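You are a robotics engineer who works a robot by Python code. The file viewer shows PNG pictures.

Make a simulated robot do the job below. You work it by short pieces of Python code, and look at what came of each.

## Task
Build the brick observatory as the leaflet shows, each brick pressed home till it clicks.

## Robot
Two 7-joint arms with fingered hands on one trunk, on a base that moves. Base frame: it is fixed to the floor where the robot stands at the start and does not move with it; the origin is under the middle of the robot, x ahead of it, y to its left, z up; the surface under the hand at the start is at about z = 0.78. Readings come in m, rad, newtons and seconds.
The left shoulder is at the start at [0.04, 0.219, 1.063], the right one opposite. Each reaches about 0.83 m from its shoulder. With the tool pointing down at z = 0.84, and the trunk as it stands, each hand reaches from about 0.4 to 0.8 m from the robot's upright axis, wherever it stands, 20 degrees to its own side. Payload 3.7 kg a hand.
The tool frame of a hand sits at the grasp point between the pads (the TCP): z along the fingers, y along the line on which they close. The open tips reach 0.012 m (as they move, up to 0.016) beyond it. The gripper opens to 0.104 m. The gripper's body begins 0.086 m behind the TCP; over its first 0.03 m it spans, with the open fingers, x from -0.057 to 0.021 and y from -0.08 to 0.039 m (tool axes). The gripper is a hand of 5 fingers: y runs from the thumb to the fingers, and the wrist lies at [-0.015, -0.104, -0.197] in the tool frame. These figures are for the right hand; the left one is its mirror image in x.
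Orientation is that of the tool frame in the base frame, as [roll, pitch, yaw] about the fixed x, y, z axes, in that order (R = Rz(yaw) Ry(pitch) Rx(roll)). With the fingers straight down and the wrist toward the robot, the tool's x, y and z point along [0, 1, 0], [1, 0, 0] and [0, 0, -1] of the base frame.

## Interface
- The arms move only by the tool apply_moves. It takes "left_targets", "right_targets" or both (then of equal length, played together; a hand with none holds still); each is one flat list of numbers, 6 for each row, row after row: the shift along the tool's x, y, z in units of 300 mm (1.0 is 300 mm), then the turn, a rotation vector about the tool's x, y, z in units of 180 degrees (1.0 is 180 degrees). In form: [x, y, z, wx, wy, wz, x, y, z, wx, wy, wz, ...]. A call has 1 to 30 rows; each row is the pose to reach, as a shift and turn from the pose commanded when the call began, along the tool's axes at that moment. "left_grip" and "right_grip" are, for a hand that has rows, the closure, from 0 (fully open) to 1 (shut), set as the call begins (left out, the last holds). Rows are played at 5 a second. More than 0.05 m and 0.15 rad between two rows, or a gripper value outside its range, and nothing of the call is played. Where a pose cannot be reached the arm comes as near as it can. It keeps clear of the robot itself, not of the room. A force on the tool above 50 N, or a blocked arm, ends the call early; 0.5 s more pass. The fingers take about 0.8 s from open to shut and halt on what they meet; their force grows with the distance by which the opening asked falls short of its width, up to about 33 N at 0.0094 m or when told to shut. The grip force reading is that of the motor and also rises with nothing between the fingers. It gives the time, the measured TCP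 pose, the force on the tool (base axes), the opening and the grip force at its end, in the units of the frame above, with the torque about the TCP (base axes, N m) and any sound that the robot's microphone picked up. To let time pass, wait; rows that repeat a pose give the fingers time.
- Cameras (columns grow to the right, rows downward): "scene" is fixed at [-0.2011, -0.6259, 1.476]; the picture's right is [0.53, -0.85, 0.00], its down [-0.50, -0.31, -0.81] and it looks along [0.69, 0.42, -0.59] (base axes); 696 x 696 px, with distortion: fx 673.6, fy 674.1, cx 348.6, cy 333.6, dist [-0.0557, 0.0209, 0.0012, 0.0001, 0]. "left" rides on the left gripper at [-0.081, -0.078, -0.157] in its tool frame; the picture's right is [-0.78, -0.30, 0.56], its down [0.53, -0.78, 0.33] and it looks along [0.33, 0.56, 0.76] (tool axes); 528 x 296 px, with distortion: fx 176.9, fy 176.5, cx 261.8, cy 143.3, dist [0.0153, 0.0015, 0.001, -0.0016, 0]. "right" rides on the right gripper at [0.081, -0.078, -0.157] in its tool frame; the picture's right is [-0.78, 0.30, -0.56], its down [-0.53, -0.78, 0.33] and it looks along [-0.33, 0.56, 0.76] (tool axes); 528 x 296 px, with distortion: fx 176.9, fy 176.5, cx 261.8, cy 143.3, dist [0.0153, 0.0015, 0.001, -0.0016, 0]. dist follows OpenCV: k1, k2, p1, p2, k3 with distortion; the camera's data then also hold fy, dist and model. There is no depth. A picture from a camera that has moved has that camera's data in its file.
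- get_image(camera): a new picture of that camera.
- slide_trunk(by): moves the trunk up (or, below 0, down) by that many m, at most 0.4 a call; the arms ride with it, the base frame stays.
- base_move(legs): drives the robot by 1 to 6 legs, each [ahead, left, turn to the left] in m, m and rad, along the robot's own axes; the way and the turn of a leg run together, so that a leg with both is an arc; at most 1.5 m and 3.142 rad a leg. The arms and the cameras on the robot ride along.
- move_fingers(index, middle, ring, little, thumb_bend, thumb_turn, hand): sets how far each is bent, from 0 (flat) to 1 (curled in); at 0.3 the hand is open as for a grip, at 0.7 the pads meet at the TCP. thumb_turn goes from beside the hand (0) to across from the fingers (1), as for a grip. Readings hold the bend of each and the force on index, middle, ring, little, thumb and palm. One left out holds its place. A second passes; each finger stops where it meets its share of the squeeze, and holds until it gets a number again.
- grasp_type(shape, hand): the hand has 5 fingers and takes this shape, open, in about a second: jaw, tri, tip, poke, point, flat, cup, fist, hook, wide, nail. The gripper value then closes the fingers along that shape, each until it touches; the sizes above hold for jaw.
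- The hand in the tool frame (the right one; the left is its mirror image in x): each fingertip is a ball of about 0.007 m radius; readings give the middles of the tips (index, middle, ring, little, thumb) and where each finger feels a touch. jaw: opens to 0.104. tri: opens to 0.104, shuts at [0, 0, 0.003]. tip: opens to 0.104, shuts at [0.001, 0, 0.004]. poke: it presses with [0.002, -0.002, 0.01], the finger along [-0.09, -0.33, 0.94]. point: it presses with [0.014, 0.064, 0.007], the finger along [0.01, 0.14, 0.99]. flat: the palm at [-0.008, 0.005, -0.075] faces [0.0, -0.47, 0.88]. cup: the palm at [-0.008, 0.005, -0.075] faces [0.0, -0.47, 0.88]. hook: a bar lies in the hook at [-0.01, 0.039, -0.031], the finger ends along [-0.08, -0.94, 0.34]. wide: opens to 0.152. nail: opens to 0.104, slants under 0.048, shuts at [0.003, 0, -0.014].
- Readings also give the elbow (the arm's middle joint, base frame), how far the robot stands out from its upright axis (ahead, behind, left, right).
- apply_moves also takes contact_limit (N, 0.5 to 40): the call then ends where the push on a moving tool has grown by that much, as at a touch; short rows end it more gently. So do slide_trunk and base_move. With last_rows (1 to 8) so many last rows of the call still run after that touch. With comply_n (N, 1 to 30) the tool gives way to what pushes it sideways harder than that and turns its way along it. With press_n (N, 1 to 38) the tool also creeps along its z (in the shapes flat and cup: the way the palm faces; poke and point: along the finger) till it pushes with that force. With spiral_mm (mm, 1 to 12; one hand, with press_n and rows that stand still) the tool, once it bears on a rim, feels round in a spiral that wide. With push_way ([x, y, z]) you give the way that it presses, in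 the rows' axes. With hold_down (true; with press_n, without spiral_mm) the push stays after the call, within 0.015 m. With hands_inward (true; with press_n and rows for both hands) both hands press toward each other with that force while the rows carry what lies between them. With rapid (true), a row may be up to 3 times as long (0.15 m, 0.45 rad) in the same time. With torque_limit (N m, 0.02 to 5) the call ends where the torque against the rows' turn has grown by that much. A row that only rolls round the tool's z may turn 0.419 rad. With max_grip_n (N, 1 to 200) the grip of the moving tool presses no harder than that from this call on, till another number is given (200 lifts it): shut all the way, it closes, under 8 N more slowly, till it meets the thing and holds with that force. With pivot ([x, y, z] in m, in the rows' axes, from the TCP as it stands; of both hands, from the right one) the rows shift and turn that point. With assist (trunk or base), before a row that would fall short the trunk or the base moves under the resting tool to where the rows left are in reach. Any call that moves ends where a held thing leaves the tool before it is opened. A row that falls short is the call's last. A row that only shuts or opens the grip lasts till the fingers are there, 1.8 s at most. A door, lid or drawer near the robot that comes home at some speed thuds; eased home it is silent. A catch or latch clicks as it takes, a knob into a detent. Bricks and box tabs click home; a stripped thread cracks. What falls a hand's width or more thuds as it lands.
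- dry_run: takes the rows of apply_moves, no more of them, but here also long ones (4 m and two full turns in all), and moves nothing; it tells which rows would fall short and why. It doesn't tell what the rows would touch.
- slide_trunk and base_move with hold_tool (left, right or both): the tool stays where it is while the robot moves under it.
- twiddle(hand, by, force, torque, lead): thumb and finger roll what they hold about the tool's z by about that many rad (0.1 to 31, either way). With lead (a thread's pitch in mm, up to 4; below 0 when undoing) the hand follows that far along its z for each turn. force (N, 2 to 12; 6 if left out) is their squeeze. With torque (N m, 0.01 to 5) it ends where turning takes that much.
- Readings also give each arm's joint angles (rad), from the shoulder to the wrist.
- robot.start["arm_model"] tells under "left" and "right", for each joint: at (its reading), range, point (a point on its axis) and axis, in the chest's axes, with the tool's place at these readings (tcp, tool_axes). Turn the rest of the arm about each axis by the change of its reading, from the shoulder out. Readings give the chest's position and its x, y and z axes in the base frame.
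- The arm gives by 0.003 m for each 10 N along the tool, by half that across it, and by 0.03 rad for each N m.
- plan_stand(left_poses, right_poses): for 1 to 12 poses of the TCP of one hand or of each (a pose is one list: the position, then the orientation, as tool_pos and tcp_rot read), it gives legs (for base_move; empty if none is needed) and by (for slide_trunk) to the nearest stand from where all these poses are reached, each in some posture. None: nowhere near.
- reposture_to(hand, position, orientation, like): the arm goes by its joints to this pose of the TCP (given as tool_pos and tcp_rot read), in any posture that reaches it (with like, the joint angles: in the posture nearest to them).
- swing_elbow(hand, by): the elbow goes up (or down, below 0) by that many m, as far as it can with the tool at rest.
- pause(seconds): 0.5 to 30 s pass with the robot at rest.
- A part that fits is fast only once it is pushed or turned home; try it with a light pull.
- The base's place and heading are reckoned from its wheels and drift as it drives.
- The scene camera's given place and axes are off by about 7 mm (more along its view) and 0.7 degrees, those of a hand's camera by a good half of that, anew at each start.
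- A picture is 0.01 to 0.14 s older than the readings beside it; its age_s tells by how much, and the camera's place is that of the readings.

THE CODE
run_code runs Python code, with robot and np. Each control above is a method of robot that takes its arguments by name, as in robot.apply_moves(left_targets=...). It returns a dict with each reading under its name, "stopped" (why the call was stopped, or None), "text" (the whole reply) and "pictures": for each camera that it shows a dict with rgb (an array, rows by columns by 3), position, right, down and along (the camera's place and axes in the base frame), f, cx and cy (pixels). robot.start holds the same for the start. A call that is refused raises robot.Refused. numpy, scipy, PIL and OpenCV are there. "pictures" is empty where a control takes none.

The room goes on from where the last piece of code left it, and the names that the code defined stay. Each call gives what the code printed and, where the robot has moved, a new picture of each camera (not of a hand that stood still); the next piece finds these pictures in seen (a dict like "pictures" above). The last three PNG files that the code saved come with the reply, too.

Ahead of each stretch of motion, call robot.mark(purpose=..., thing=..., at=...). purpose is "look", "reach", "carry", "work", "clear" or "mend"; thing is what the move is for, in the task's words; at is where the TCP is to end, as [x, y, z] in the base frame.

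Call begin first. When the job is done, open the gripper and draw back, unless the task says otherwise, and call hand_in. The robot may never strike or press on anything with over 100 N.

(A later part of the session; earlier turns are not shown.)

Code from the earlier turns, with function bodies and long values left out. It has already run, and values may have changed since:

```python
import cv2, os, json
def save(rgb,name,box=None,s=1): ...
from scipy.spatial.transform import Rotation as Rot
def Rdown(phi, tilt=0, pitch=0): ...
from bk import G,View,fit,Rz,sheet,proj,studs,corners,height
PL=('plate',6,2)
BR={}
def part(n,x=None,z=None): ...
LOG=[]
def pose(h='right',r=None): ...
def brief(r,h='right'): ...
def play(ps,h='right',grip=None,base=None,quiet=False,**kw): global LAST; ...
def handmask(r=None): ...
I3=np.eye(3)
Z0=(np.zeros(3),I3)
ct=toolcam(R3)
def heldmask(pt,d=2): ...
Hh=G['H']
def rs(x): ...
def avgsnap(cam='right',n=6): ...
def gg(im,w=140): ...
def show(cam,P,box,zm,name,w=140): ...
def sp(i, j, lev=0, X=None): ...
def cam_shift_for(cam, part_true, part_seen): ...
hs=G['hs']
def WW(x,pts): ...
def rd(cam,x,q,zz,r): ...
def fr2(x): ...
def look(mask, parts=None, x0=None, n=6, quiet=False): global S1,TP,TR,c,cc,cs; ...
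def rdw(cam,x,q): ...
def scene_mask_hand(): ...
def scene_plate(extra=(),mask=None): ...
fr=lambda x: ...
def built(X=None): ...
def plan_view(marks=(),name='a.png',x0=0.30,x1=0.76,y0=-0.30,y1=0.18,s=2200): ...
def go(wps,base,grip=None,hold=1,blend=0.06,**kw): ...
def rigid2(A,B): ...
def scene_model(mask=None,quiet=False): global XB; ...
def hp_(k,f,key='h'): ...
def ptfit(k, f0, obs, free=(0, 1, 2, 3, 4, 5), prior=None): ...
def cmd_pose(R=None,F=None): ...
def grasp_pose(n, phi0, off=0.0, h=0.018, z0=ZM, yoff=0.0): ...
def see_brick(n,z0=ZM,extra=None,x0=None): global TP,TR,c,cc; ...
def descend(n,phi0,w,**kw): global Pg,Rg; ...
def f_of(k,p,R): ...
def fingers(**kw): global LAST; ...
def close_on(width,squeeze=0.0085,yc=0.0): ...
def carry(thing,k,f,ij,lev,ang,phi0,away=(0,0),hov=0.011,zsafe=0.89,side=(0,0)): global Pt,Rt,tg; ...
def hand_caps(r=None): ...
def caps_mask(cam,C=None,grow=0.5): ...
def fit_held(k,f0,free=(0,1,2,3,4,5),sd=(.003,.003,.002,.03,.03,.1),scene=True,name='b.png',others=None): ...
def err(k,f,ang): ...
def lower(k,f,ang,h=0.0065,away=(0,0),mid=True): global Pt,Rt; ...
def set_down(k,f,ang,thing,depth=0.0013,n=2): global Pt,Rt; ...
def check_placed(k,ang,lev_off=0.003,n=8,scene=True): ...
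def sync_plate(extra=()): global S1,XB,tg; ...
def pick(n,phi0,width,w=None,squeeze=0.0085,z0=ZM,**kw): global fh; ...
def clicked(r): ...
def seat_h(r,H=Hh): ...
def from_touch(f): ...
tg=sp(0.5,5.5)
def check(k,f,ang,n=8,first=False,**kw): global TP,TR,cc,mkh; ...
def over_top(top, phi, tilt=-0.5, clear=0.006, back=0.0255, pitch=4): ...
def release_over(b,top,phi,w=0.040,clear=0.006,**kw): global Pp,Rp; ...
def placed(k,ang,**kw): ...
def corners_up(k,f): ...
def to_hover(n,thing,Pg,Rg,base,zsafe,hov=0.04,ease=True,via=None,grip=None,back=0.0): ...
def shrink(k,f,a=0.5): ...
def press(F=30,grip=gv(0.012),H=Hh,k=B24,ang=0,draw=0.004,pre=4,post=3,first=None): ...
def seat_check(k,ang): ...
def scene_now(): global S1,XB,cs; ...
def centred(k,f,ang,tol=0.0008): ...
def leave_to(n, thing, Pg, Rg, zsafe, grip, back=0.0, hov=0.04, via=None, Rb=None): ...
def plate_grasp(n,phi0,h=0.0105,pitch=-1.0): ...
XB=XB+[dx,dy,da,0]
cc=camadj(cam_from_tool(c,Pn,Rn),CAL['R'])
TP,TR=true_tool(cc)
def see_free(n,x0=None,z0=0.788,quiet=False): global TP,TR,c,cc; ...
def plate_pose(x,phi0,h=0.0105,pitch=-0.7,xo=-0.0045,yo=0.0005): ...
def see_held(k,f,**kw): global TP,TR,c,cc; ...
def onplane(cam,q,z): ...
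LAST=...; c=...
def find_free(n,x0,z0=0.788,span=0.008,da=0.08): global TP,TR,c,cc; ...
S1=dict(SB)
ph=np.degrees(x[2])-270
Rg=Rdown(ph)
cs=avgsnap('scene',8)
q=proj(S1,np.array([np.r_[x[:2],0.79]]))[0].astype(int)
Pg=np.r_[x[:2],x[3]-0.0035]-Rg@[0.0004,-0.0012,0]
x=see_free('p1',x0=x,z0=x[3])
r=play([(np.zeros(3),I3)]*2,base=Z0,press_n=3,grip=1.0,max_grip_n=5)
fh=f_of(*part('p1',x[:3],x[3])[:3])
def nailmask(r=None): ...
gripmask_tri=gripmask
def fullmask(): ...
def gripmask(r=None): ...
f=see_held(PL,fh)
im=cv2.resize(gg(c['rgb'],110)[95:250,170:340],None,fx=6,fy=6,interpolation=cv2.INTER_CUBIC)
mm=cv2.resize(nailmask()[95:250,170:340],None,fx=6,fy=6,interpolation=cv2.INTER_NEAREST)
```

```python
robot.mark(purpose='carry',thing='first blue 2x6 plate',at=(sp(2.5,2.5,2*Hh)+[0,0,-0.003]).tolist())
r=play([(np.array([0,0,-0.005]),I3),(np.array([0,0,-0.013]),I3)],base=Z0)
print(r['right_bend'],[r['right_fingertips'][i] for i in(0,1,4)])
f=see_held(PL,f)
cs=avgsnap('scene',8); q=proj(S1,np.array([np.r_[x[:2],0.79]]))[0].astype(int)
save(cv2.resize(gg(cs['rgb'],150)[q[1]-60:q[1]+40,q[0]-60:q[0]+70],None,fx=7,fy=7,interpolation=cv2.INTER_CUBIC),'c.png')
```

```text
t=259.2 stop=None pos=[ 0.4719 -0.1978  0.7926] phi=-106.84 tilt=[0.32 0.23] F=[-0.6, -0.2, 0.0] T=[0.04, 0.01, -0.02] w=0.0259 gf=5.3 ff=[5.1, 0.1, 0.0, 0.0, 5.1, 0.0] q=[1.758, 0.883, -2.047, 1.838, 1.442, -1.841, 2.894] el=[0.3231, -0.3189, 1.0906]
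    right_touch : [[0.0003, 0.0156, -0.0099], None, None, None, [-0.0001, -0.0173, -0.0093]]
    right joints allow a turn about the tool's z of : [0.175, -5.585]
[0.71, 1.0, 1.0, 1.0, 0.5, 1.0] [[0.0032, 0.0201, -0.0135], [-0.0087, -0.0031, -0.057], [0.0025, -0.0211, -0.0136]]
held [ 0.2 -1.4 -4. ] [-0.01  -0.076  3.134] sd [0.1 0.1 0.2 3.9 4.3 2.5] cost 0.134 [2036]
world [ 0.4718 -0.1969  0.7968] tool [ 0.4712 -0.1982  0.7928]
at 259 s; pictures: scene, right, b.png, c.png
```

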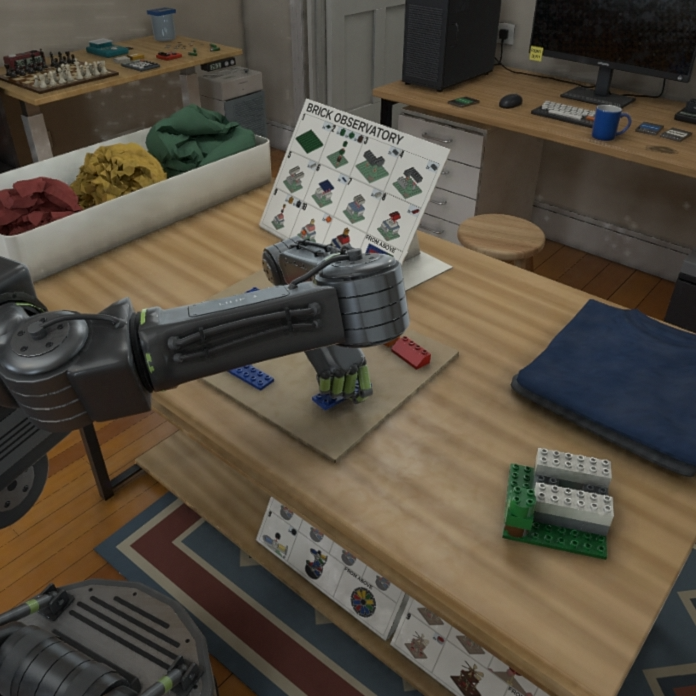

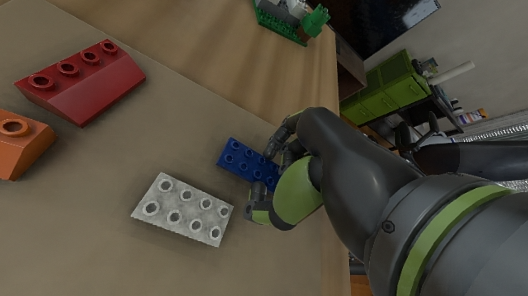

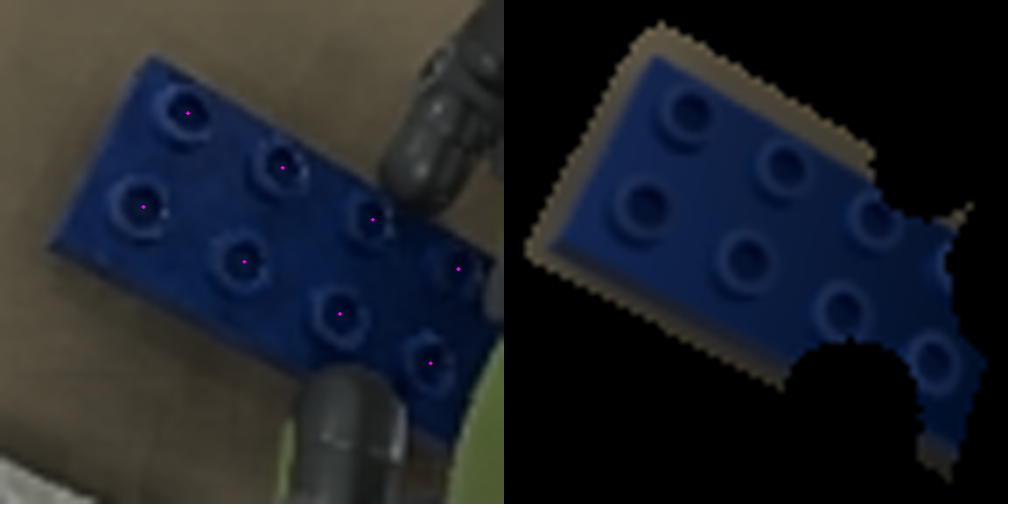

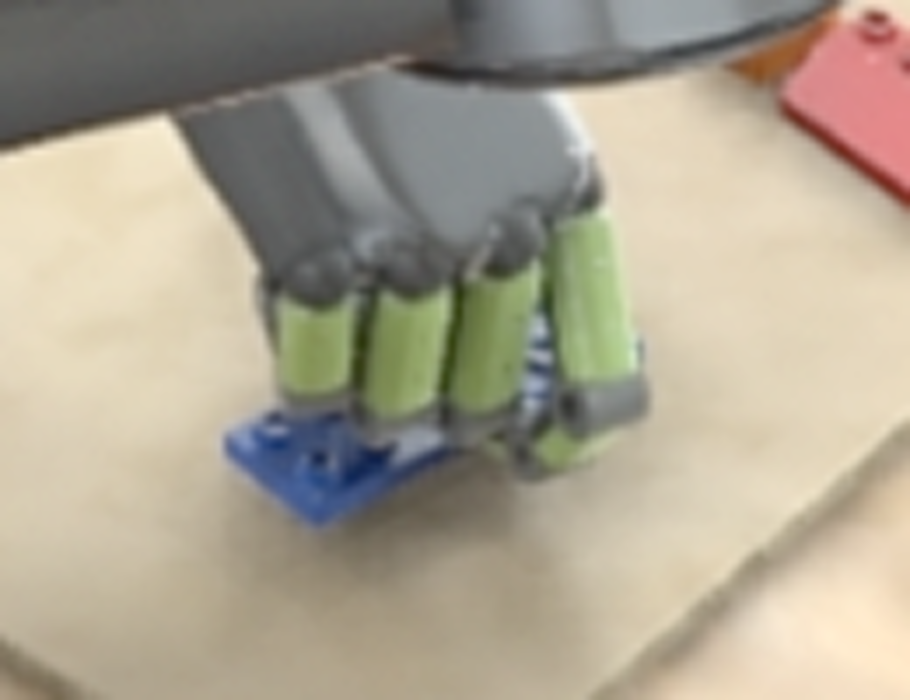

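```python
r=robot.pause(seconds=1.0); LAST=r; LOG.append({k:v for k,v in r.items() if k!='pictures'}); brief(r); print([r['right_fingertips'][i] for i in(0,4)])
f=see_held(PL,f)
```

```text
t=260.2 stop=None pos=[ 0.4723 -0.1978  0.7926] phi=-106.84 tilt=[0.32 0.23] F=[-0.1, -0.1, 0.3] T=[-0.01, 0.01, -0.01] w=0.0259 gf=5.0 ff=[5.1, 0.0, 0.0, 0.0, 5.0, 0.0] q=[1.758, 0.883, -2.047, 1.836, 1.442, -1.841, 2.892] el=[0.3231, -0.3189, 1.0906]
    left_mean force : [0.16, 0.05, -0.13]
    right_mean force : [-0.15, 0.34, -0.01]
    right_touch : [[0.0013, 0.0151, -0.0094], None, None, None, [-0.0002, -0.0161, -0.0086]]
[[0.0032, 0.0201, -0.0135], [0.0025, -0.0211, -0.0136]]
held [ 0.4 -1.7 -4.7] [-0.002 -0.078  3.134] sd [0.1 0.1 0.2 3.8 4.2 2.4] cost 0.132 [2003]
world [ 0.4725 -0.1967  0.7974] tool [ 0.4716 -0.1982  0.7927]
at 260 s; pictures: scene, b.png
```

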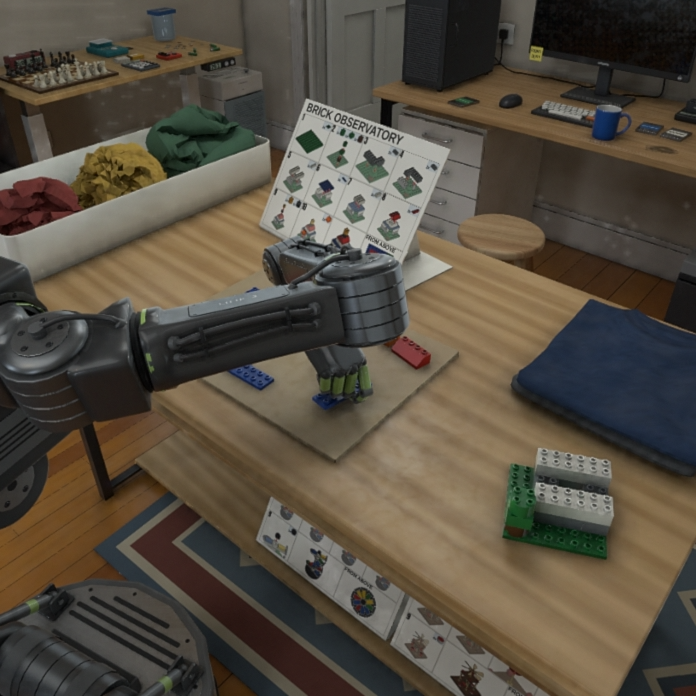

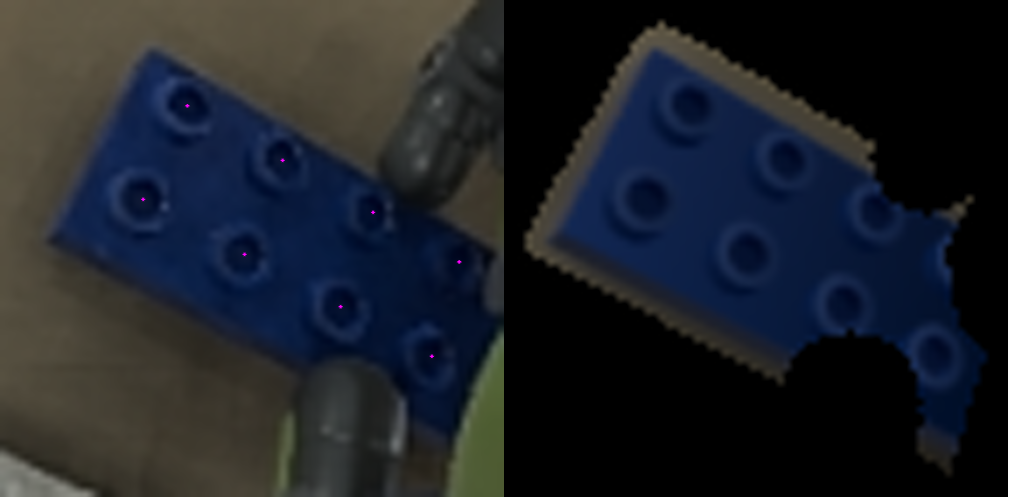

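```python
BR['p1']['gone']=True
f=np.array([0.0003,-0.0015,-0.0044,-0.005,-0.077,3.134])
r=carry('first blue 2x6 plate',PL,f,(2.5,2.5),2*Hh,0,-73,hov=0.011,zsafe=0.885)
print([r['right_fingertips'][i] for i in(0,4)])
f=check(PL,f,0)
show(cc,[hp_(PL,f)],(170,95,340,250),6,'a.png')
```

```text
15 rows
t=264.2 stop=None pos=[ 0.4539 -0.531   0.8337] phi=-73.19 tilt=[0.26 4.41] F=[0.1, 0.7, -0.5] T=[0.0, 0.0, 0.02] w=0.0258 gf=5.1 ff=[5.0, 0.0, 0.0, 0.0, 4.9, 0.0] q=[2.082, 1.709, -2.098, 1.609, 0.887, -1.333, 1.405] el=[0.1039, -0.4271, 1.0401]
    right_touch : [[0.0001, 0.0147, -0.0101], None, None, None, [0.0001, -0.0165, -0.0095]]
    right joints allow a turn about the tool's z of : [1.745, -2.269]
[[0.0032, 0.0201, -0.0135], [0.0025, -0.0211, -0.0136]]
plate seen at [ 0.16  0.15 -0.04 -0.65] sd [0.02 0.04 0.02 0.05] n 5291 cost 0.225 tool [ 0.4543 -0.5318  0.8343] -73.2
scene: plate moved by [-0.14 -0.12 -0.11] cost 0.395 8439 total [ 26.3 -32.8   1.8]
held [ 0.4 -1.6 -4.3] [ 0.001 -0.106  3.136] sd [0.1 0.1 0.1 3.6 2.6 1.6] cost 0.247 [2044, 744]
error: i 0.37 j 0.27 height 13.45 mm, yaw -0.06 deg, lean [1.6 0.2]
at 264 s; pictures: scene, right, b.png, a.png
```

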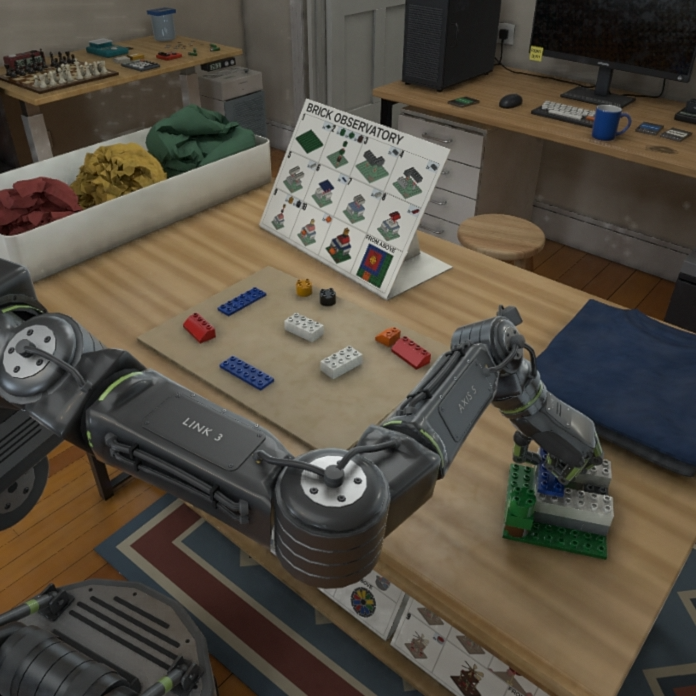

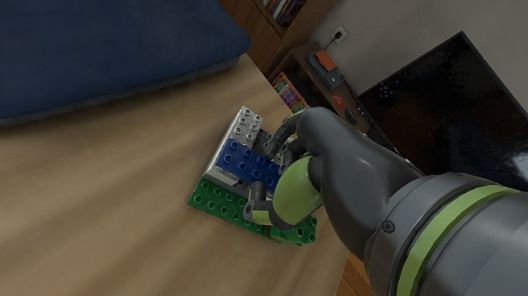

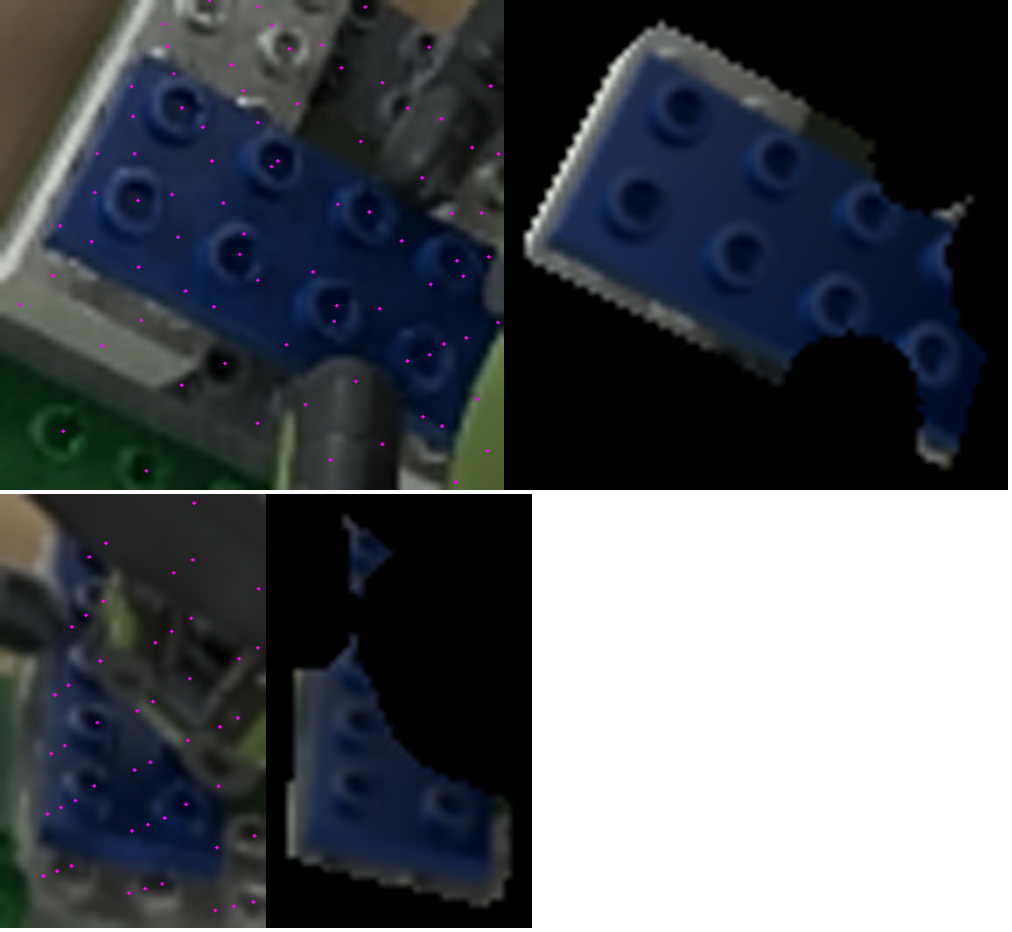

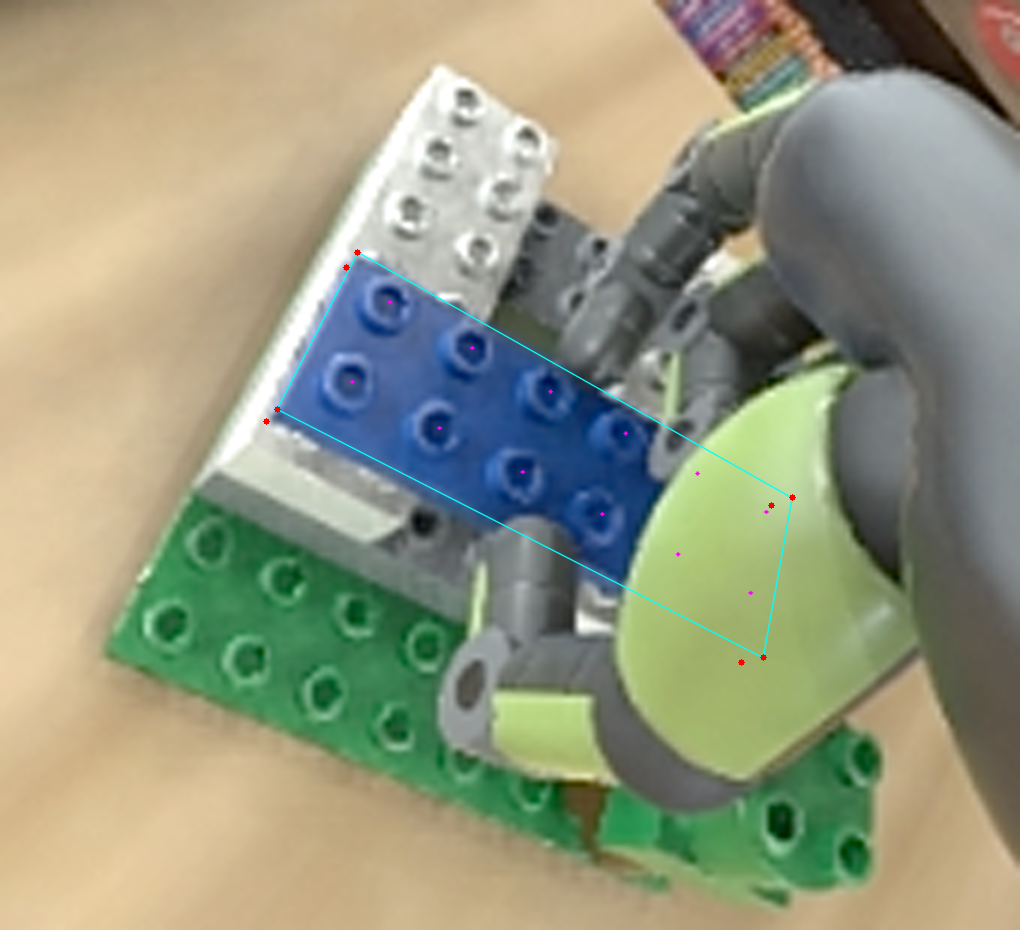

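```python
f1=f.copy(); f1[4]=-0.09
b=set_down(PL,f1,0,'first blue 2x6 plate',depth=0.0010)
print([LAST['right_fingertips'][i] for i in(0,4)])
f=check(PL,f1,0); centred(PL,f,0); corners_up(PL,f)
```

```text
t=264.9 stop=None pos=[ 0.4545 -0.5301  0.8223] phi=-73.28 tilt=[-0.15  5.16] F=[0.8, -0.9, 2.9] T=[0.03, -0.01, 0.02] w=0.0259 gf=5.6 ff=[6.3, 0.1, 0.1, 0.0, 5.8, 0.1] q=[2.061, 1.712, -2.119, 1.611, 0.874, -1.29, 1.436] el=[0.1022, -0.4254, 1.0352]
    right_touch : [[0.0003, 0.0149, -0.009], None, None, None, [0.0005, -0.0168, -0.0095]]
    right joints allow a turn about the tool's z of : [1.745, -2.269]
[[0.0032, 0.0201, -0.0135], [0.002, -0.0222, -0.0151]]
plate seen at [ 0.4   0.47  0.1  -0.88] sd [0.02 0.04 0.02 0.05] n 5500 cost 0.224 tool [ 0.4543 -0.5319  0.8233] -73.38
scene: plate moved by [ 0.16 -0.4  -0.09] cost 0.396 7984 total [ 26.4 -33.2   1.7]
held [ 0.5 -1.6 -4.6] [-0.    -0.092  3.131] sd [0.1 0.1 0.1 3.8 3.3 1.8] cost 0.234 [2084, 747]
error: i 0.16 j 0.25 height 2.86 mm, yaw 0.16 deg, lean [0.1 0.3]
worst corner off by 0.44 mm; height 2.86
bottom corners (di,dj,mm over seat) [(-3.0, -1.0, 2.7), (3.0, -1.0, 2.9), (3.0, 1.0, 3.1), (-3.0, 1.0, 2.8)]
at 265 s; pictures: scene, right, b.png
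```

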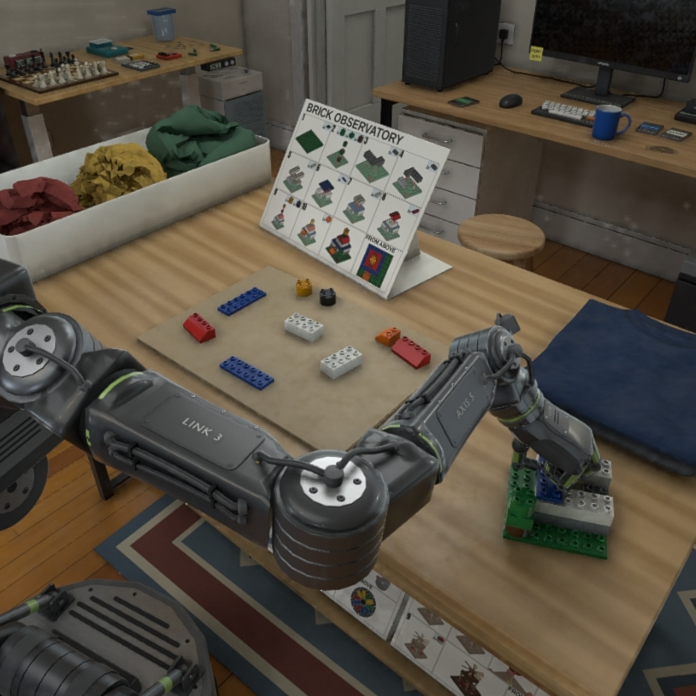

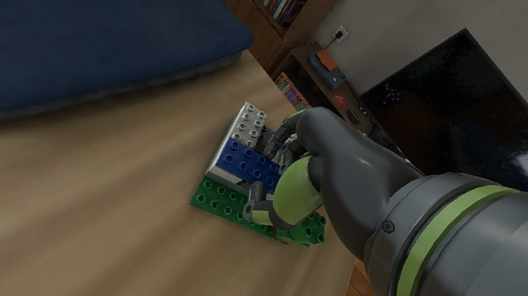

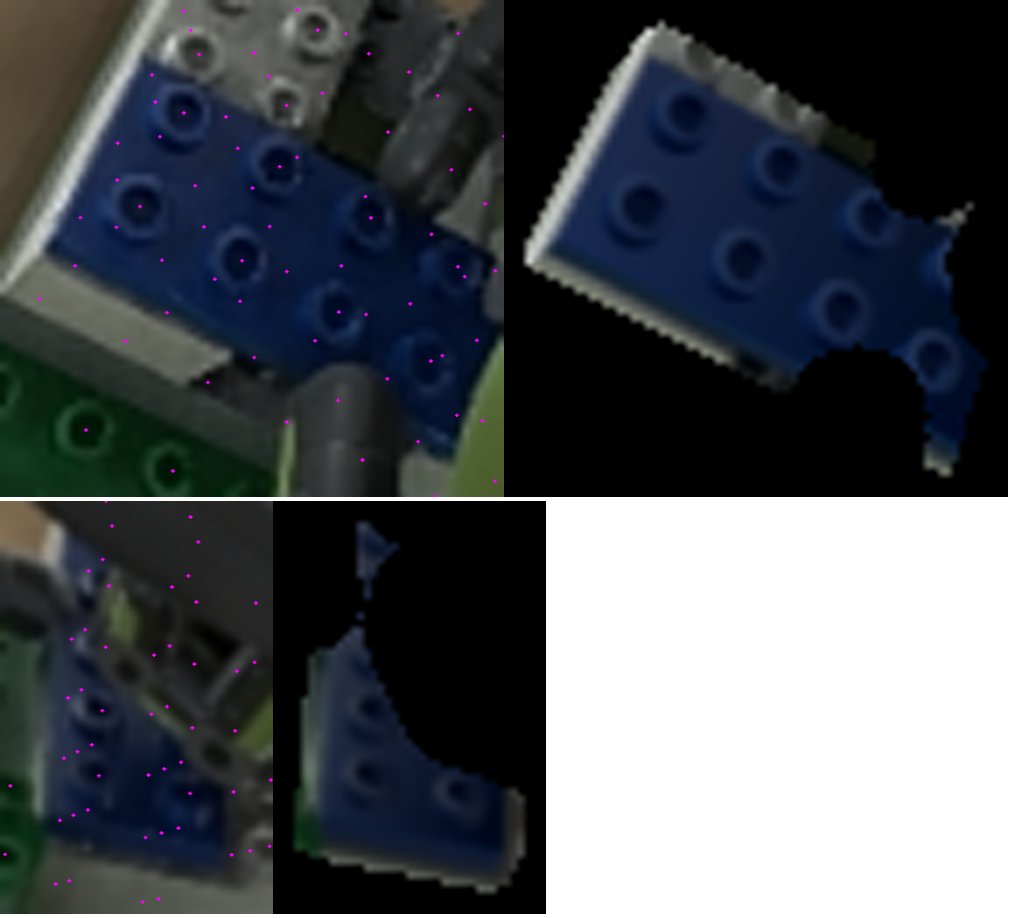

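```python
Rp=b[1].copy(); dn=(Rp.T@[0,0,-1.]).round(4).tolist()
r=play([(np.zeros(3),I3)]*2,base=Z0,press_n=24,push_way=dn,max_grip_n=10,grip=1.0)
print([LAST['right_fingertips'][i] for i in(0,4)],r['right_bend'],clicked(r))
f=check(PL,f,0,sd=(.003,.003,.008,.1,.1,.1)); corners_up(PL,f)
```

```text
t=265.6 stop=None pos=[ 0.4559 -0.53    0.8178] phi=-73.29 tilt=[-0.26  5.33] F=[0.4, -1.2, 8.8] T=[0.05, 0.03, -0.03] w=0.027 gf=9.9 ff=[12.1, 0.1, 0.1, 0.0, 10.6, 0.0] q=[2.047, 1.709, -2.131, 1.607, 0.871, -1.267, 1.457] el=[0.1019, -0.4233, 1.0382]
    left_mean force : [0.18, -0.21, -0.23]
    right_mean force : [0.07, -1.02, 7.15]
    right_touch : [[0.0018, 0.0147, -0.015], None, None, None, [0.0009, -0.0153, -0.0148]]
    right joints allow a turn about the tool's z of : [1.745, -2.094]
[[0.0022, 0.0194, -0.0155], [0.0004, -0.0222, -0.0151]] [0.72, 1.0, 1.0, 1.0, 0.5, 1.0] False
plate seen at [0.27 0.58 0.2  0.18] sd [0.02 0.04 0.02 0.05] n 5498 cost 0.219 tool [ 0.4556 -0.5319  0.8175] -73.56
scene: plate moved by [-0.06  0.33  0.01] cost 0.364 7741 total [ 26.4 -32.9   1.7]
held [-1.   0.2 -8.1] [-0.025 -0.104  3.123] sd [0.1 0.1 0.1 4.6 3.4 1.9] cost 0.268 [1980, 657]
error: i 0.91 j 2.00 height 0.39 mm, yaw 0.42 deg, lean [0.1 1.9]
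bottom corners (di,dj,mm over seat) [(-2.9, -0.9, -0.6), (3.1, -0.9, 0.5), (3.0, 1.1, 1.4), (-2.9, 1.1, 0.3)]
at 266 s; pictures: scene, right, b.png
```

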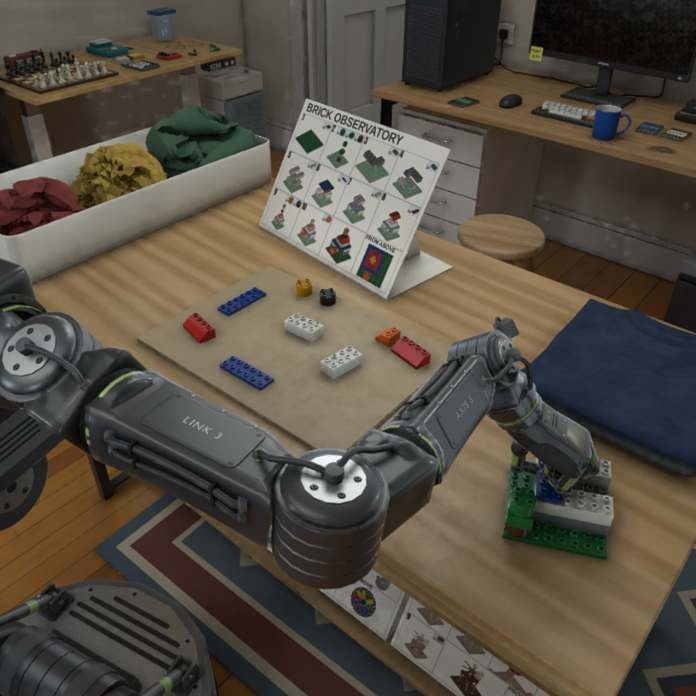

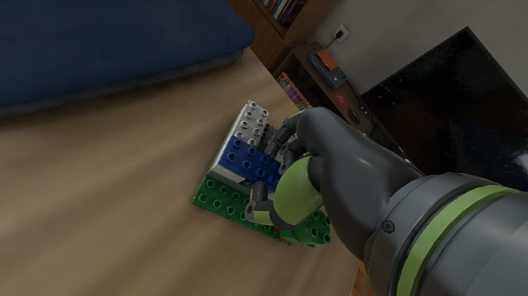

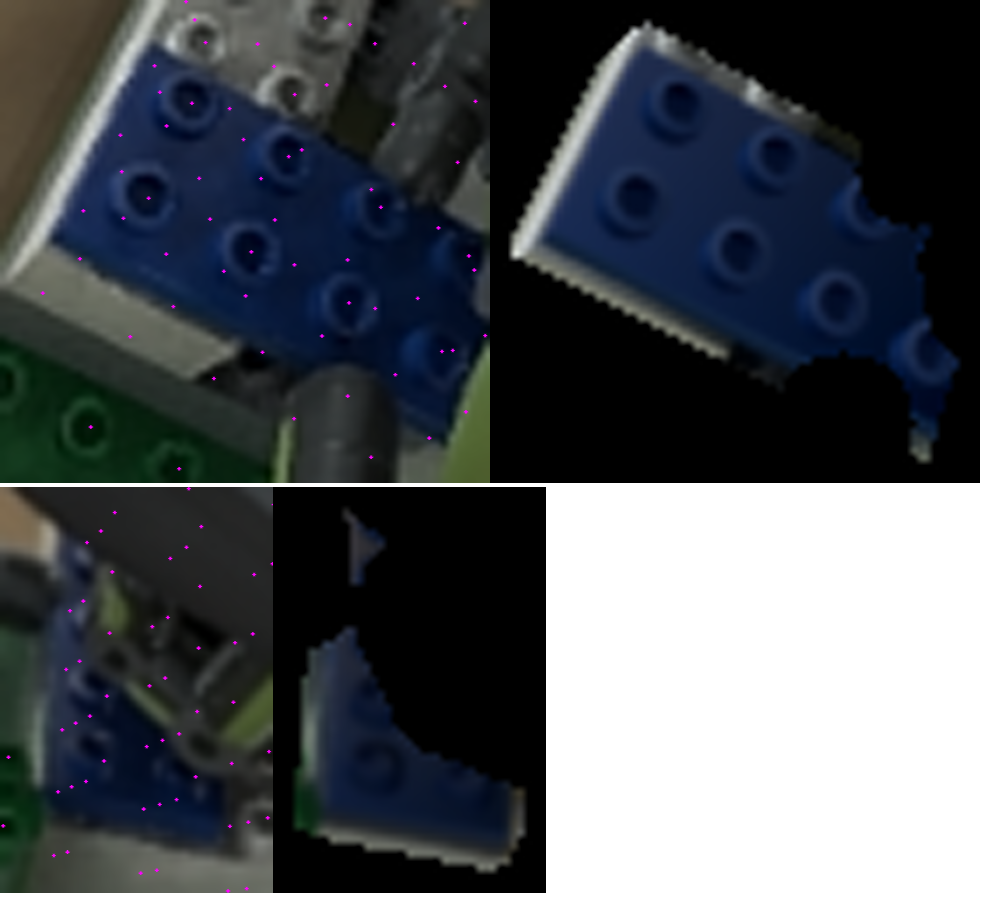

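```python
robot.mark(purpose='work',thing='first blue 2x6 plate, press it home from above',at=(tg+[0,0,0.003]).tolist())
r=play([(Rp.T@[0,0,0.004],I3)],base=Z0)
b=(TP+[0,0,0.001],Rp.copy()); b=(b[0]+(pose()[0]-np.array(LOG[-2]['right_tool_pos']))-[0,0,0.001],b[1]); print(b[0])
Rp=Rdown(np.degrees(XB[2])-90); Pp=tg+[0,0,0.003+G['hp']+hs+0.004]-Rp@[0.0015,-0.0005,-0.006]
ps=[(b[0]+[0,0,0.001],b[1]),(b[0]+[0,0,0.006],b[1]),((b[0]+Pp)/2+[0,0,0.006],Rp),(Pp,Rp)]
r=play(ps,base=b,grip=1-0.040/0.104,max_grip_n=200)
print([LAST['right_fingertips'][i] for i in(0,4)])
f=placed(PL,0); corners_up(PL,f)
```

```text
t=266.2 stop=None pos=[ 0.4558 -0.5311  0.8164] phi=-73.29 tilt=[-0.2   5.21] F=[-1.1, 0.6, 5.3] T=[0.01, -0.02, -0.03] w=0.0265 gf=9.7 ff=[11.2, 0.1, 0.0, 0.0, 10.8, 0.0] q=[2.047, 1.71, -2.126, 1.611, 0.873, -1.274, 1.454] el=[0.103, -0.4255, 1.0367]
    right_touch : [[0.0019, 0.0151, -0.0149], None, None, None, [0.0007, -0.0162, -0.0156]]
    right joints allow a turn about the tool's z of : [1.745, -2.269]
[ 0.4554 -0.5327  0.8161]
t=267.4 stop=None pos=[ 0.4516 -0.5277  0.8348] phi=-72.93 tilt=[-0.15 -0.29] F=[0.5, 0.4, 0.0] T=[-0.02, 0.0, -0.02] w=0.0414 gf=0.1 ff=[0.0, 0.0, 0.0, 0.0, 0.0, 0.1] q=[2.047, 1.667, -2.08, 1.6, 0.888, -1.396, 1.388] el=[0.1127, -0.4281, 1.0414]
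    right joints allow a turn about the tool's z of : [1.745, -2.269]
[[0.0009, 0.0277, -0.0147], [0.0009, -0.0279, -0.015]]
scene: plate moved by [-0.58  0.43  0.37] cost 0.364 8400 total [ 25.8 -32.5   2.1]
plate seen at [ 0.09  0.37  0.15 -0.26] sd [0.02 0.05 0.02 0.06] n 5372 cost 0.209 tool [ 0.4513 -0.5291  0.8364] -73.14
held [1.8 0.9 8.5] [ 0.011  0.001 -0.008] sd [0.1 0.1 0.1 3.7 2.4 1.4] cost 0.223 [2262, 1249]
error: i 0.14 j -0.14 height 2.77 mm, yaw -0.04 deg, lean [ 0.3 -0.3]
press pose off by [ 1.5681 -1.8724  0.1864] tips [[0.0009, 0.0277, -0.0147], [-0.0089, -0.003, -0.0478], [0.0009, -0.0279, -0.015]]
bottom corners (di,dj,mm over seat) [(3.0, 1.0, 2.8), (-3.0, 1.0, 2.5), (-3.0, -1.0, 2.7), (3.0, -1.0, 3.0)]
at 267 s; pictures: scene, right, b.png
```

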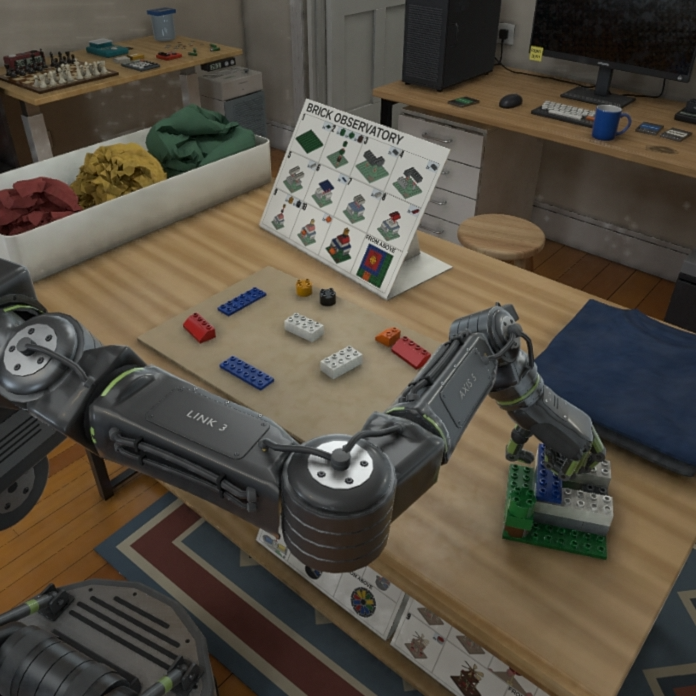

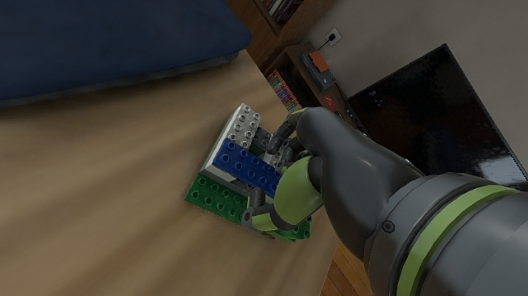

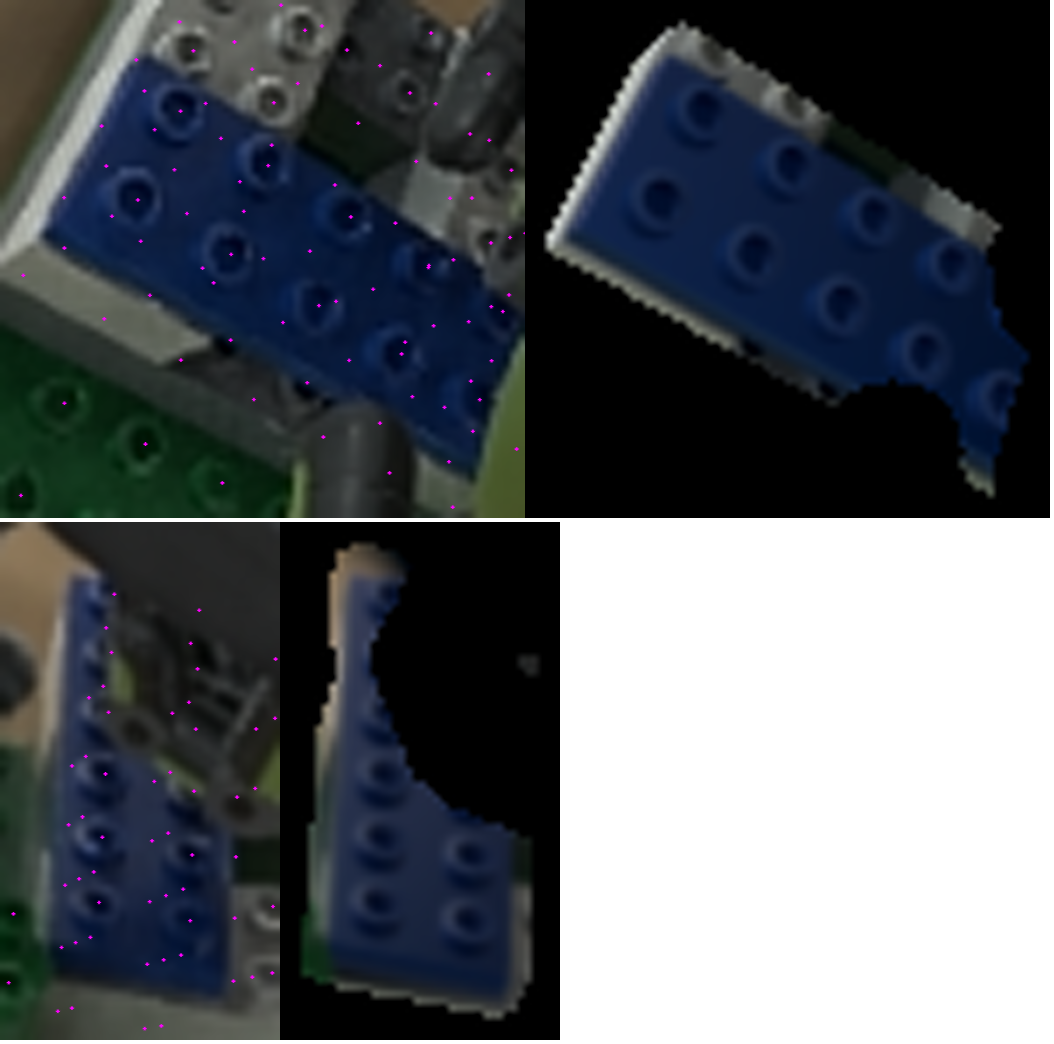

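```python
dn=(Rp.T@[0,0,-1.]).round(4).tolist()
r=play([(np.array([0,0.001,0.002]),I3)],base=Z0,grip=1-0.002/0.104); print([LAST['right_fingertips'][i] for i in(0,4)])
r=play([(np.zeros(3),I3)]*2,base=Z0,press_n=26,push_way=dn)
print([LAST['right_fingertips'][i] for i in(0,4)],r['right_bend'],clicked(r))
look(fullmask()|heldmask((PL,TR.T@(tg-TP),TR.T@Rz(XB[2])),5),built,n=3); print(seat_h(r,G['hp'])); f=seat_check(PL,0)
```

```text
t=268.1 stop=None pos=[ 0.4525 -0.5299  0.8342] phi=-72.93 tilt=[-0.15 -0.29] F=[-0.6, 0.8, 0.3] T=[0.0, 0.03, 0.02] w=0.0282 gf=0.0 ff=[0.0, 0.0, 0.1, 0.1, 0.0, 0.0] q=[2.044, 1.665, -2.082, 1.592, 0.89, -1.388, 1.386] el=[0.1131, -0.4249, 1.043]
    right joints allow a turn about the tool's z of : [1.745, -2.269]
[[0.003, 0.0191, -0.0129], [0.002, -0.0228, -0.0147]]
t=269.1 stop=None pos=[ 0.4537 -0.531   0.8302] phi=-73.04 tilt=[-0.32  0.23] F=[-0.3, -2.7, 13.2] T=[-0.01, -0.1, -0.02] w=0.0043 gf=0.0 ff=[10.6, 0.0, 0.0, 0.0, 2.9, 0.0] q=[2.028, 1.662, -2.089, 1.585, 0.888, -1.36, 1.401] el=[0.1131, -0.4249, 1.043]
    left_mean force : [0.13, -0.14, -0.23]
    right_mean force : [-0.15, -1.59, 8.59]
    right_touch : [[0.0062, 0.0083, -0.0078], None, None, None, [0.0054, -0.0096, -0.008]]
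    right joints allow a turn about the tool's z of : [1.745, -2.269]
[[0.0044, 0.0053, -0.0155], [0.0025, -0.0107, -0.0152]] [0.76, 0.93, 0.95, 0.96, 0.5, 1.0] False
plate seen at [ 0.44  0.22 -0.02  0.  ] sd [0.02 0.04 0.02 0.05] n 5081 cost 0.233 tool [ 0.4529 -0.5312  0.8308] -73.05
[np.float64(3.2), np.float64(3.2)]
scene: plate moved by [-0.03 -0.03 -0.02] cost 0.384 8416 total [ 25.8 -32.5   2. ]
plate seen at [ 0.45  0.19  0.02 -0.04] sd [0.02 0.04 0.02 0.05] n 5655 cost 0.223 tool [ 0.4529 -0.5312  0.8309] -73.08
held [ 0.9 -1.4  2.9] [ 0.026 -0.011 -0.009] sd [0.1 0.1 0.1 4.6 3.6 1.9] cost 0.252 [1721, 924]
error: i 0.11 j -0.05 height 2.88 mm, yaw 0.10 deg, lean [ 0.7 -0.9]
bottom corners (di,dj,mm over seat) [(3.0, 1.0, 2.9), (-3.0, 1.0, 2.3), (-3.0, -1.0, 2.9), (3.0, -1.0, 3.5)]
at 269 s; pictures: scene, right, b.png
```

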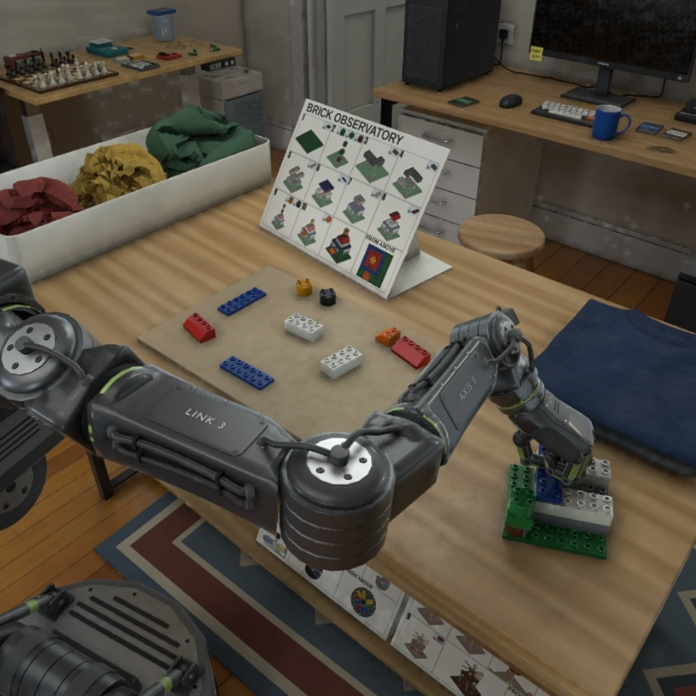

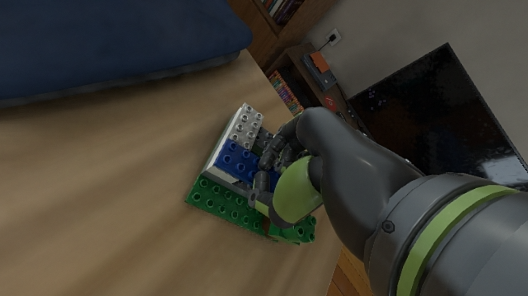

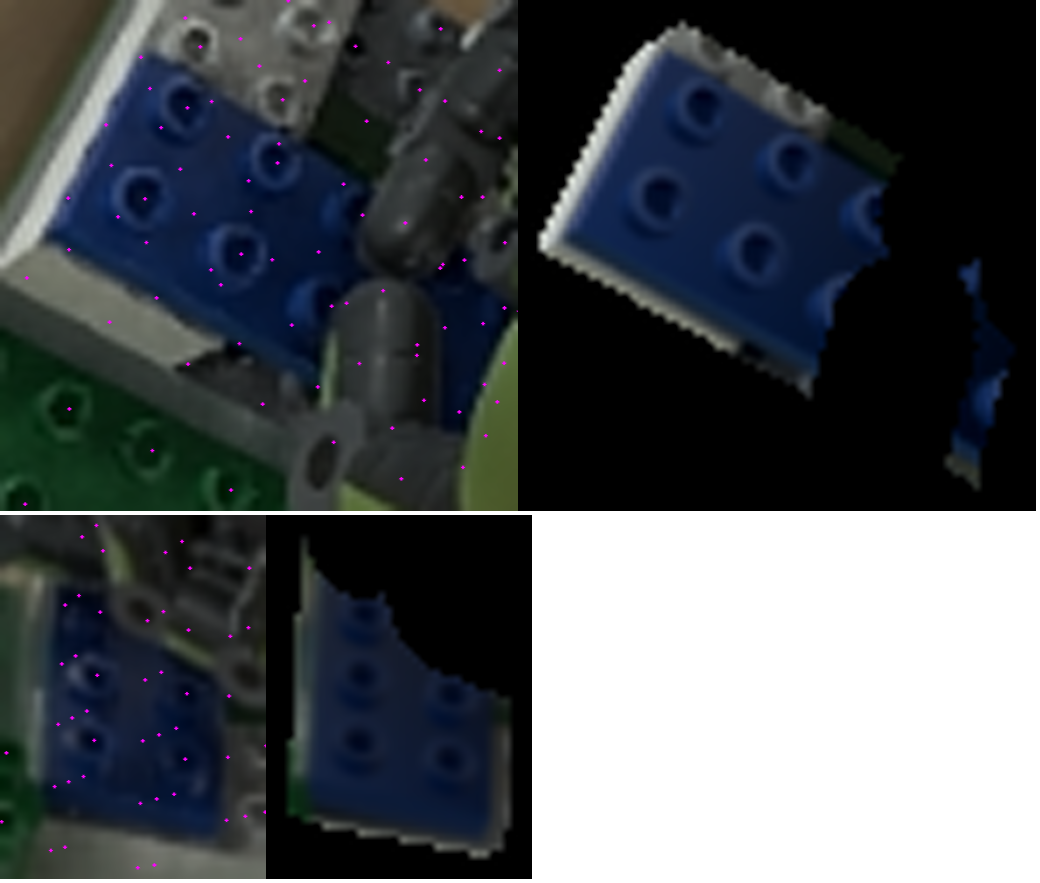

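```python
Rx_=Rot.from_rotvec([np.radians(-2.5),0,0]).as_matrix(); pv=np.array([0,0,-0.008]); e=pv-Rx_@pv
r=play([(e,Rx_)]*5,base=Z0,press_n=29,push_way=dn); Rp=Rp@Rx_
print([LAST['right_fingertips'][i] for i in(0,4)],r['right_bend'],clicked(r))
look(fullmask()|heldmask((PL,TR.T@(tg-TP),TR.T@Rz(XB[2])),5),built,n=3); print(seat_h(r,G['hp'])); f=seat_check(PL,0)
```

```text
t=270.6 stop=None pos=[ 0.4527 -0.529   0.8261] phi=-73.09 tilt=[-3.53  0.86] F=[-5.4, -0.7, 27.4] T=[-0.08, -0.28, -0.01] w=0.0029 gf=32.9 ff=[60.6, 0.0, 0.0, 0.0, 0.0, 0.0] q=[2.0, 1.665, -2.105, 1.614, 0.826, -1.332, 1.468] el=[0.1127, -0.4216, 1.0468]
    left_mean force : [0.16, 0.19, 0.33]
    right_mean force : [-3.68, -1.03, 23.41]
    right_touch : [[0.0043, 0.0033, -0.0109], None, None, None, None]
    right joints allow a turn about the tool's z of : [1.745, -2.269]
    heard : click
[[0.0049, 0.0052, -0.0174], [0.0013, -0.0048, -0.018]] [0.77, 0.97, 1.0, 1.0, 1.0, 1.0] True
plate seen at [-0.02  0.62  0.01  0.25] sd [0.02 0.04 0.02 0.05] n 5343 cost 0.226 tool [ 0.4529 -0.531   0.8258] -73.15
[np.float64(1.4)]
scene: plate moved by [ 0.01 -0.02 -0.01] cost 0.382 8418 total [ 25.8 -32.5   2. ]
plate seen at [-0.02  0.54  0.05  0.2 ] sd [0.02 0.04 0.02 0.05] n 5991 cost 0.226 tool [ 0.4529 -0.531   0.8259] -73.19
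held [ 0.5 -1.2  0.1] [ 0.065 -0.049 -0.005] sd [0.1 0.1 0.1 3.6 2.5 1.3] cost 0.265 [1649, 901]
error: i 0.35 j -0.04 height 0.65 mm, yaw -0.28 deg, lean [1.9 0.4]
bottom corners (di,dj,mm over seat) [(3.0, 1.0, 2.2), (-3.0, 1.0, -1.0), (-3.0, -1.0, -0.9), (3.0, -1.0, 2.3)]
at 271 s; pictures: scene, right, b.png
```

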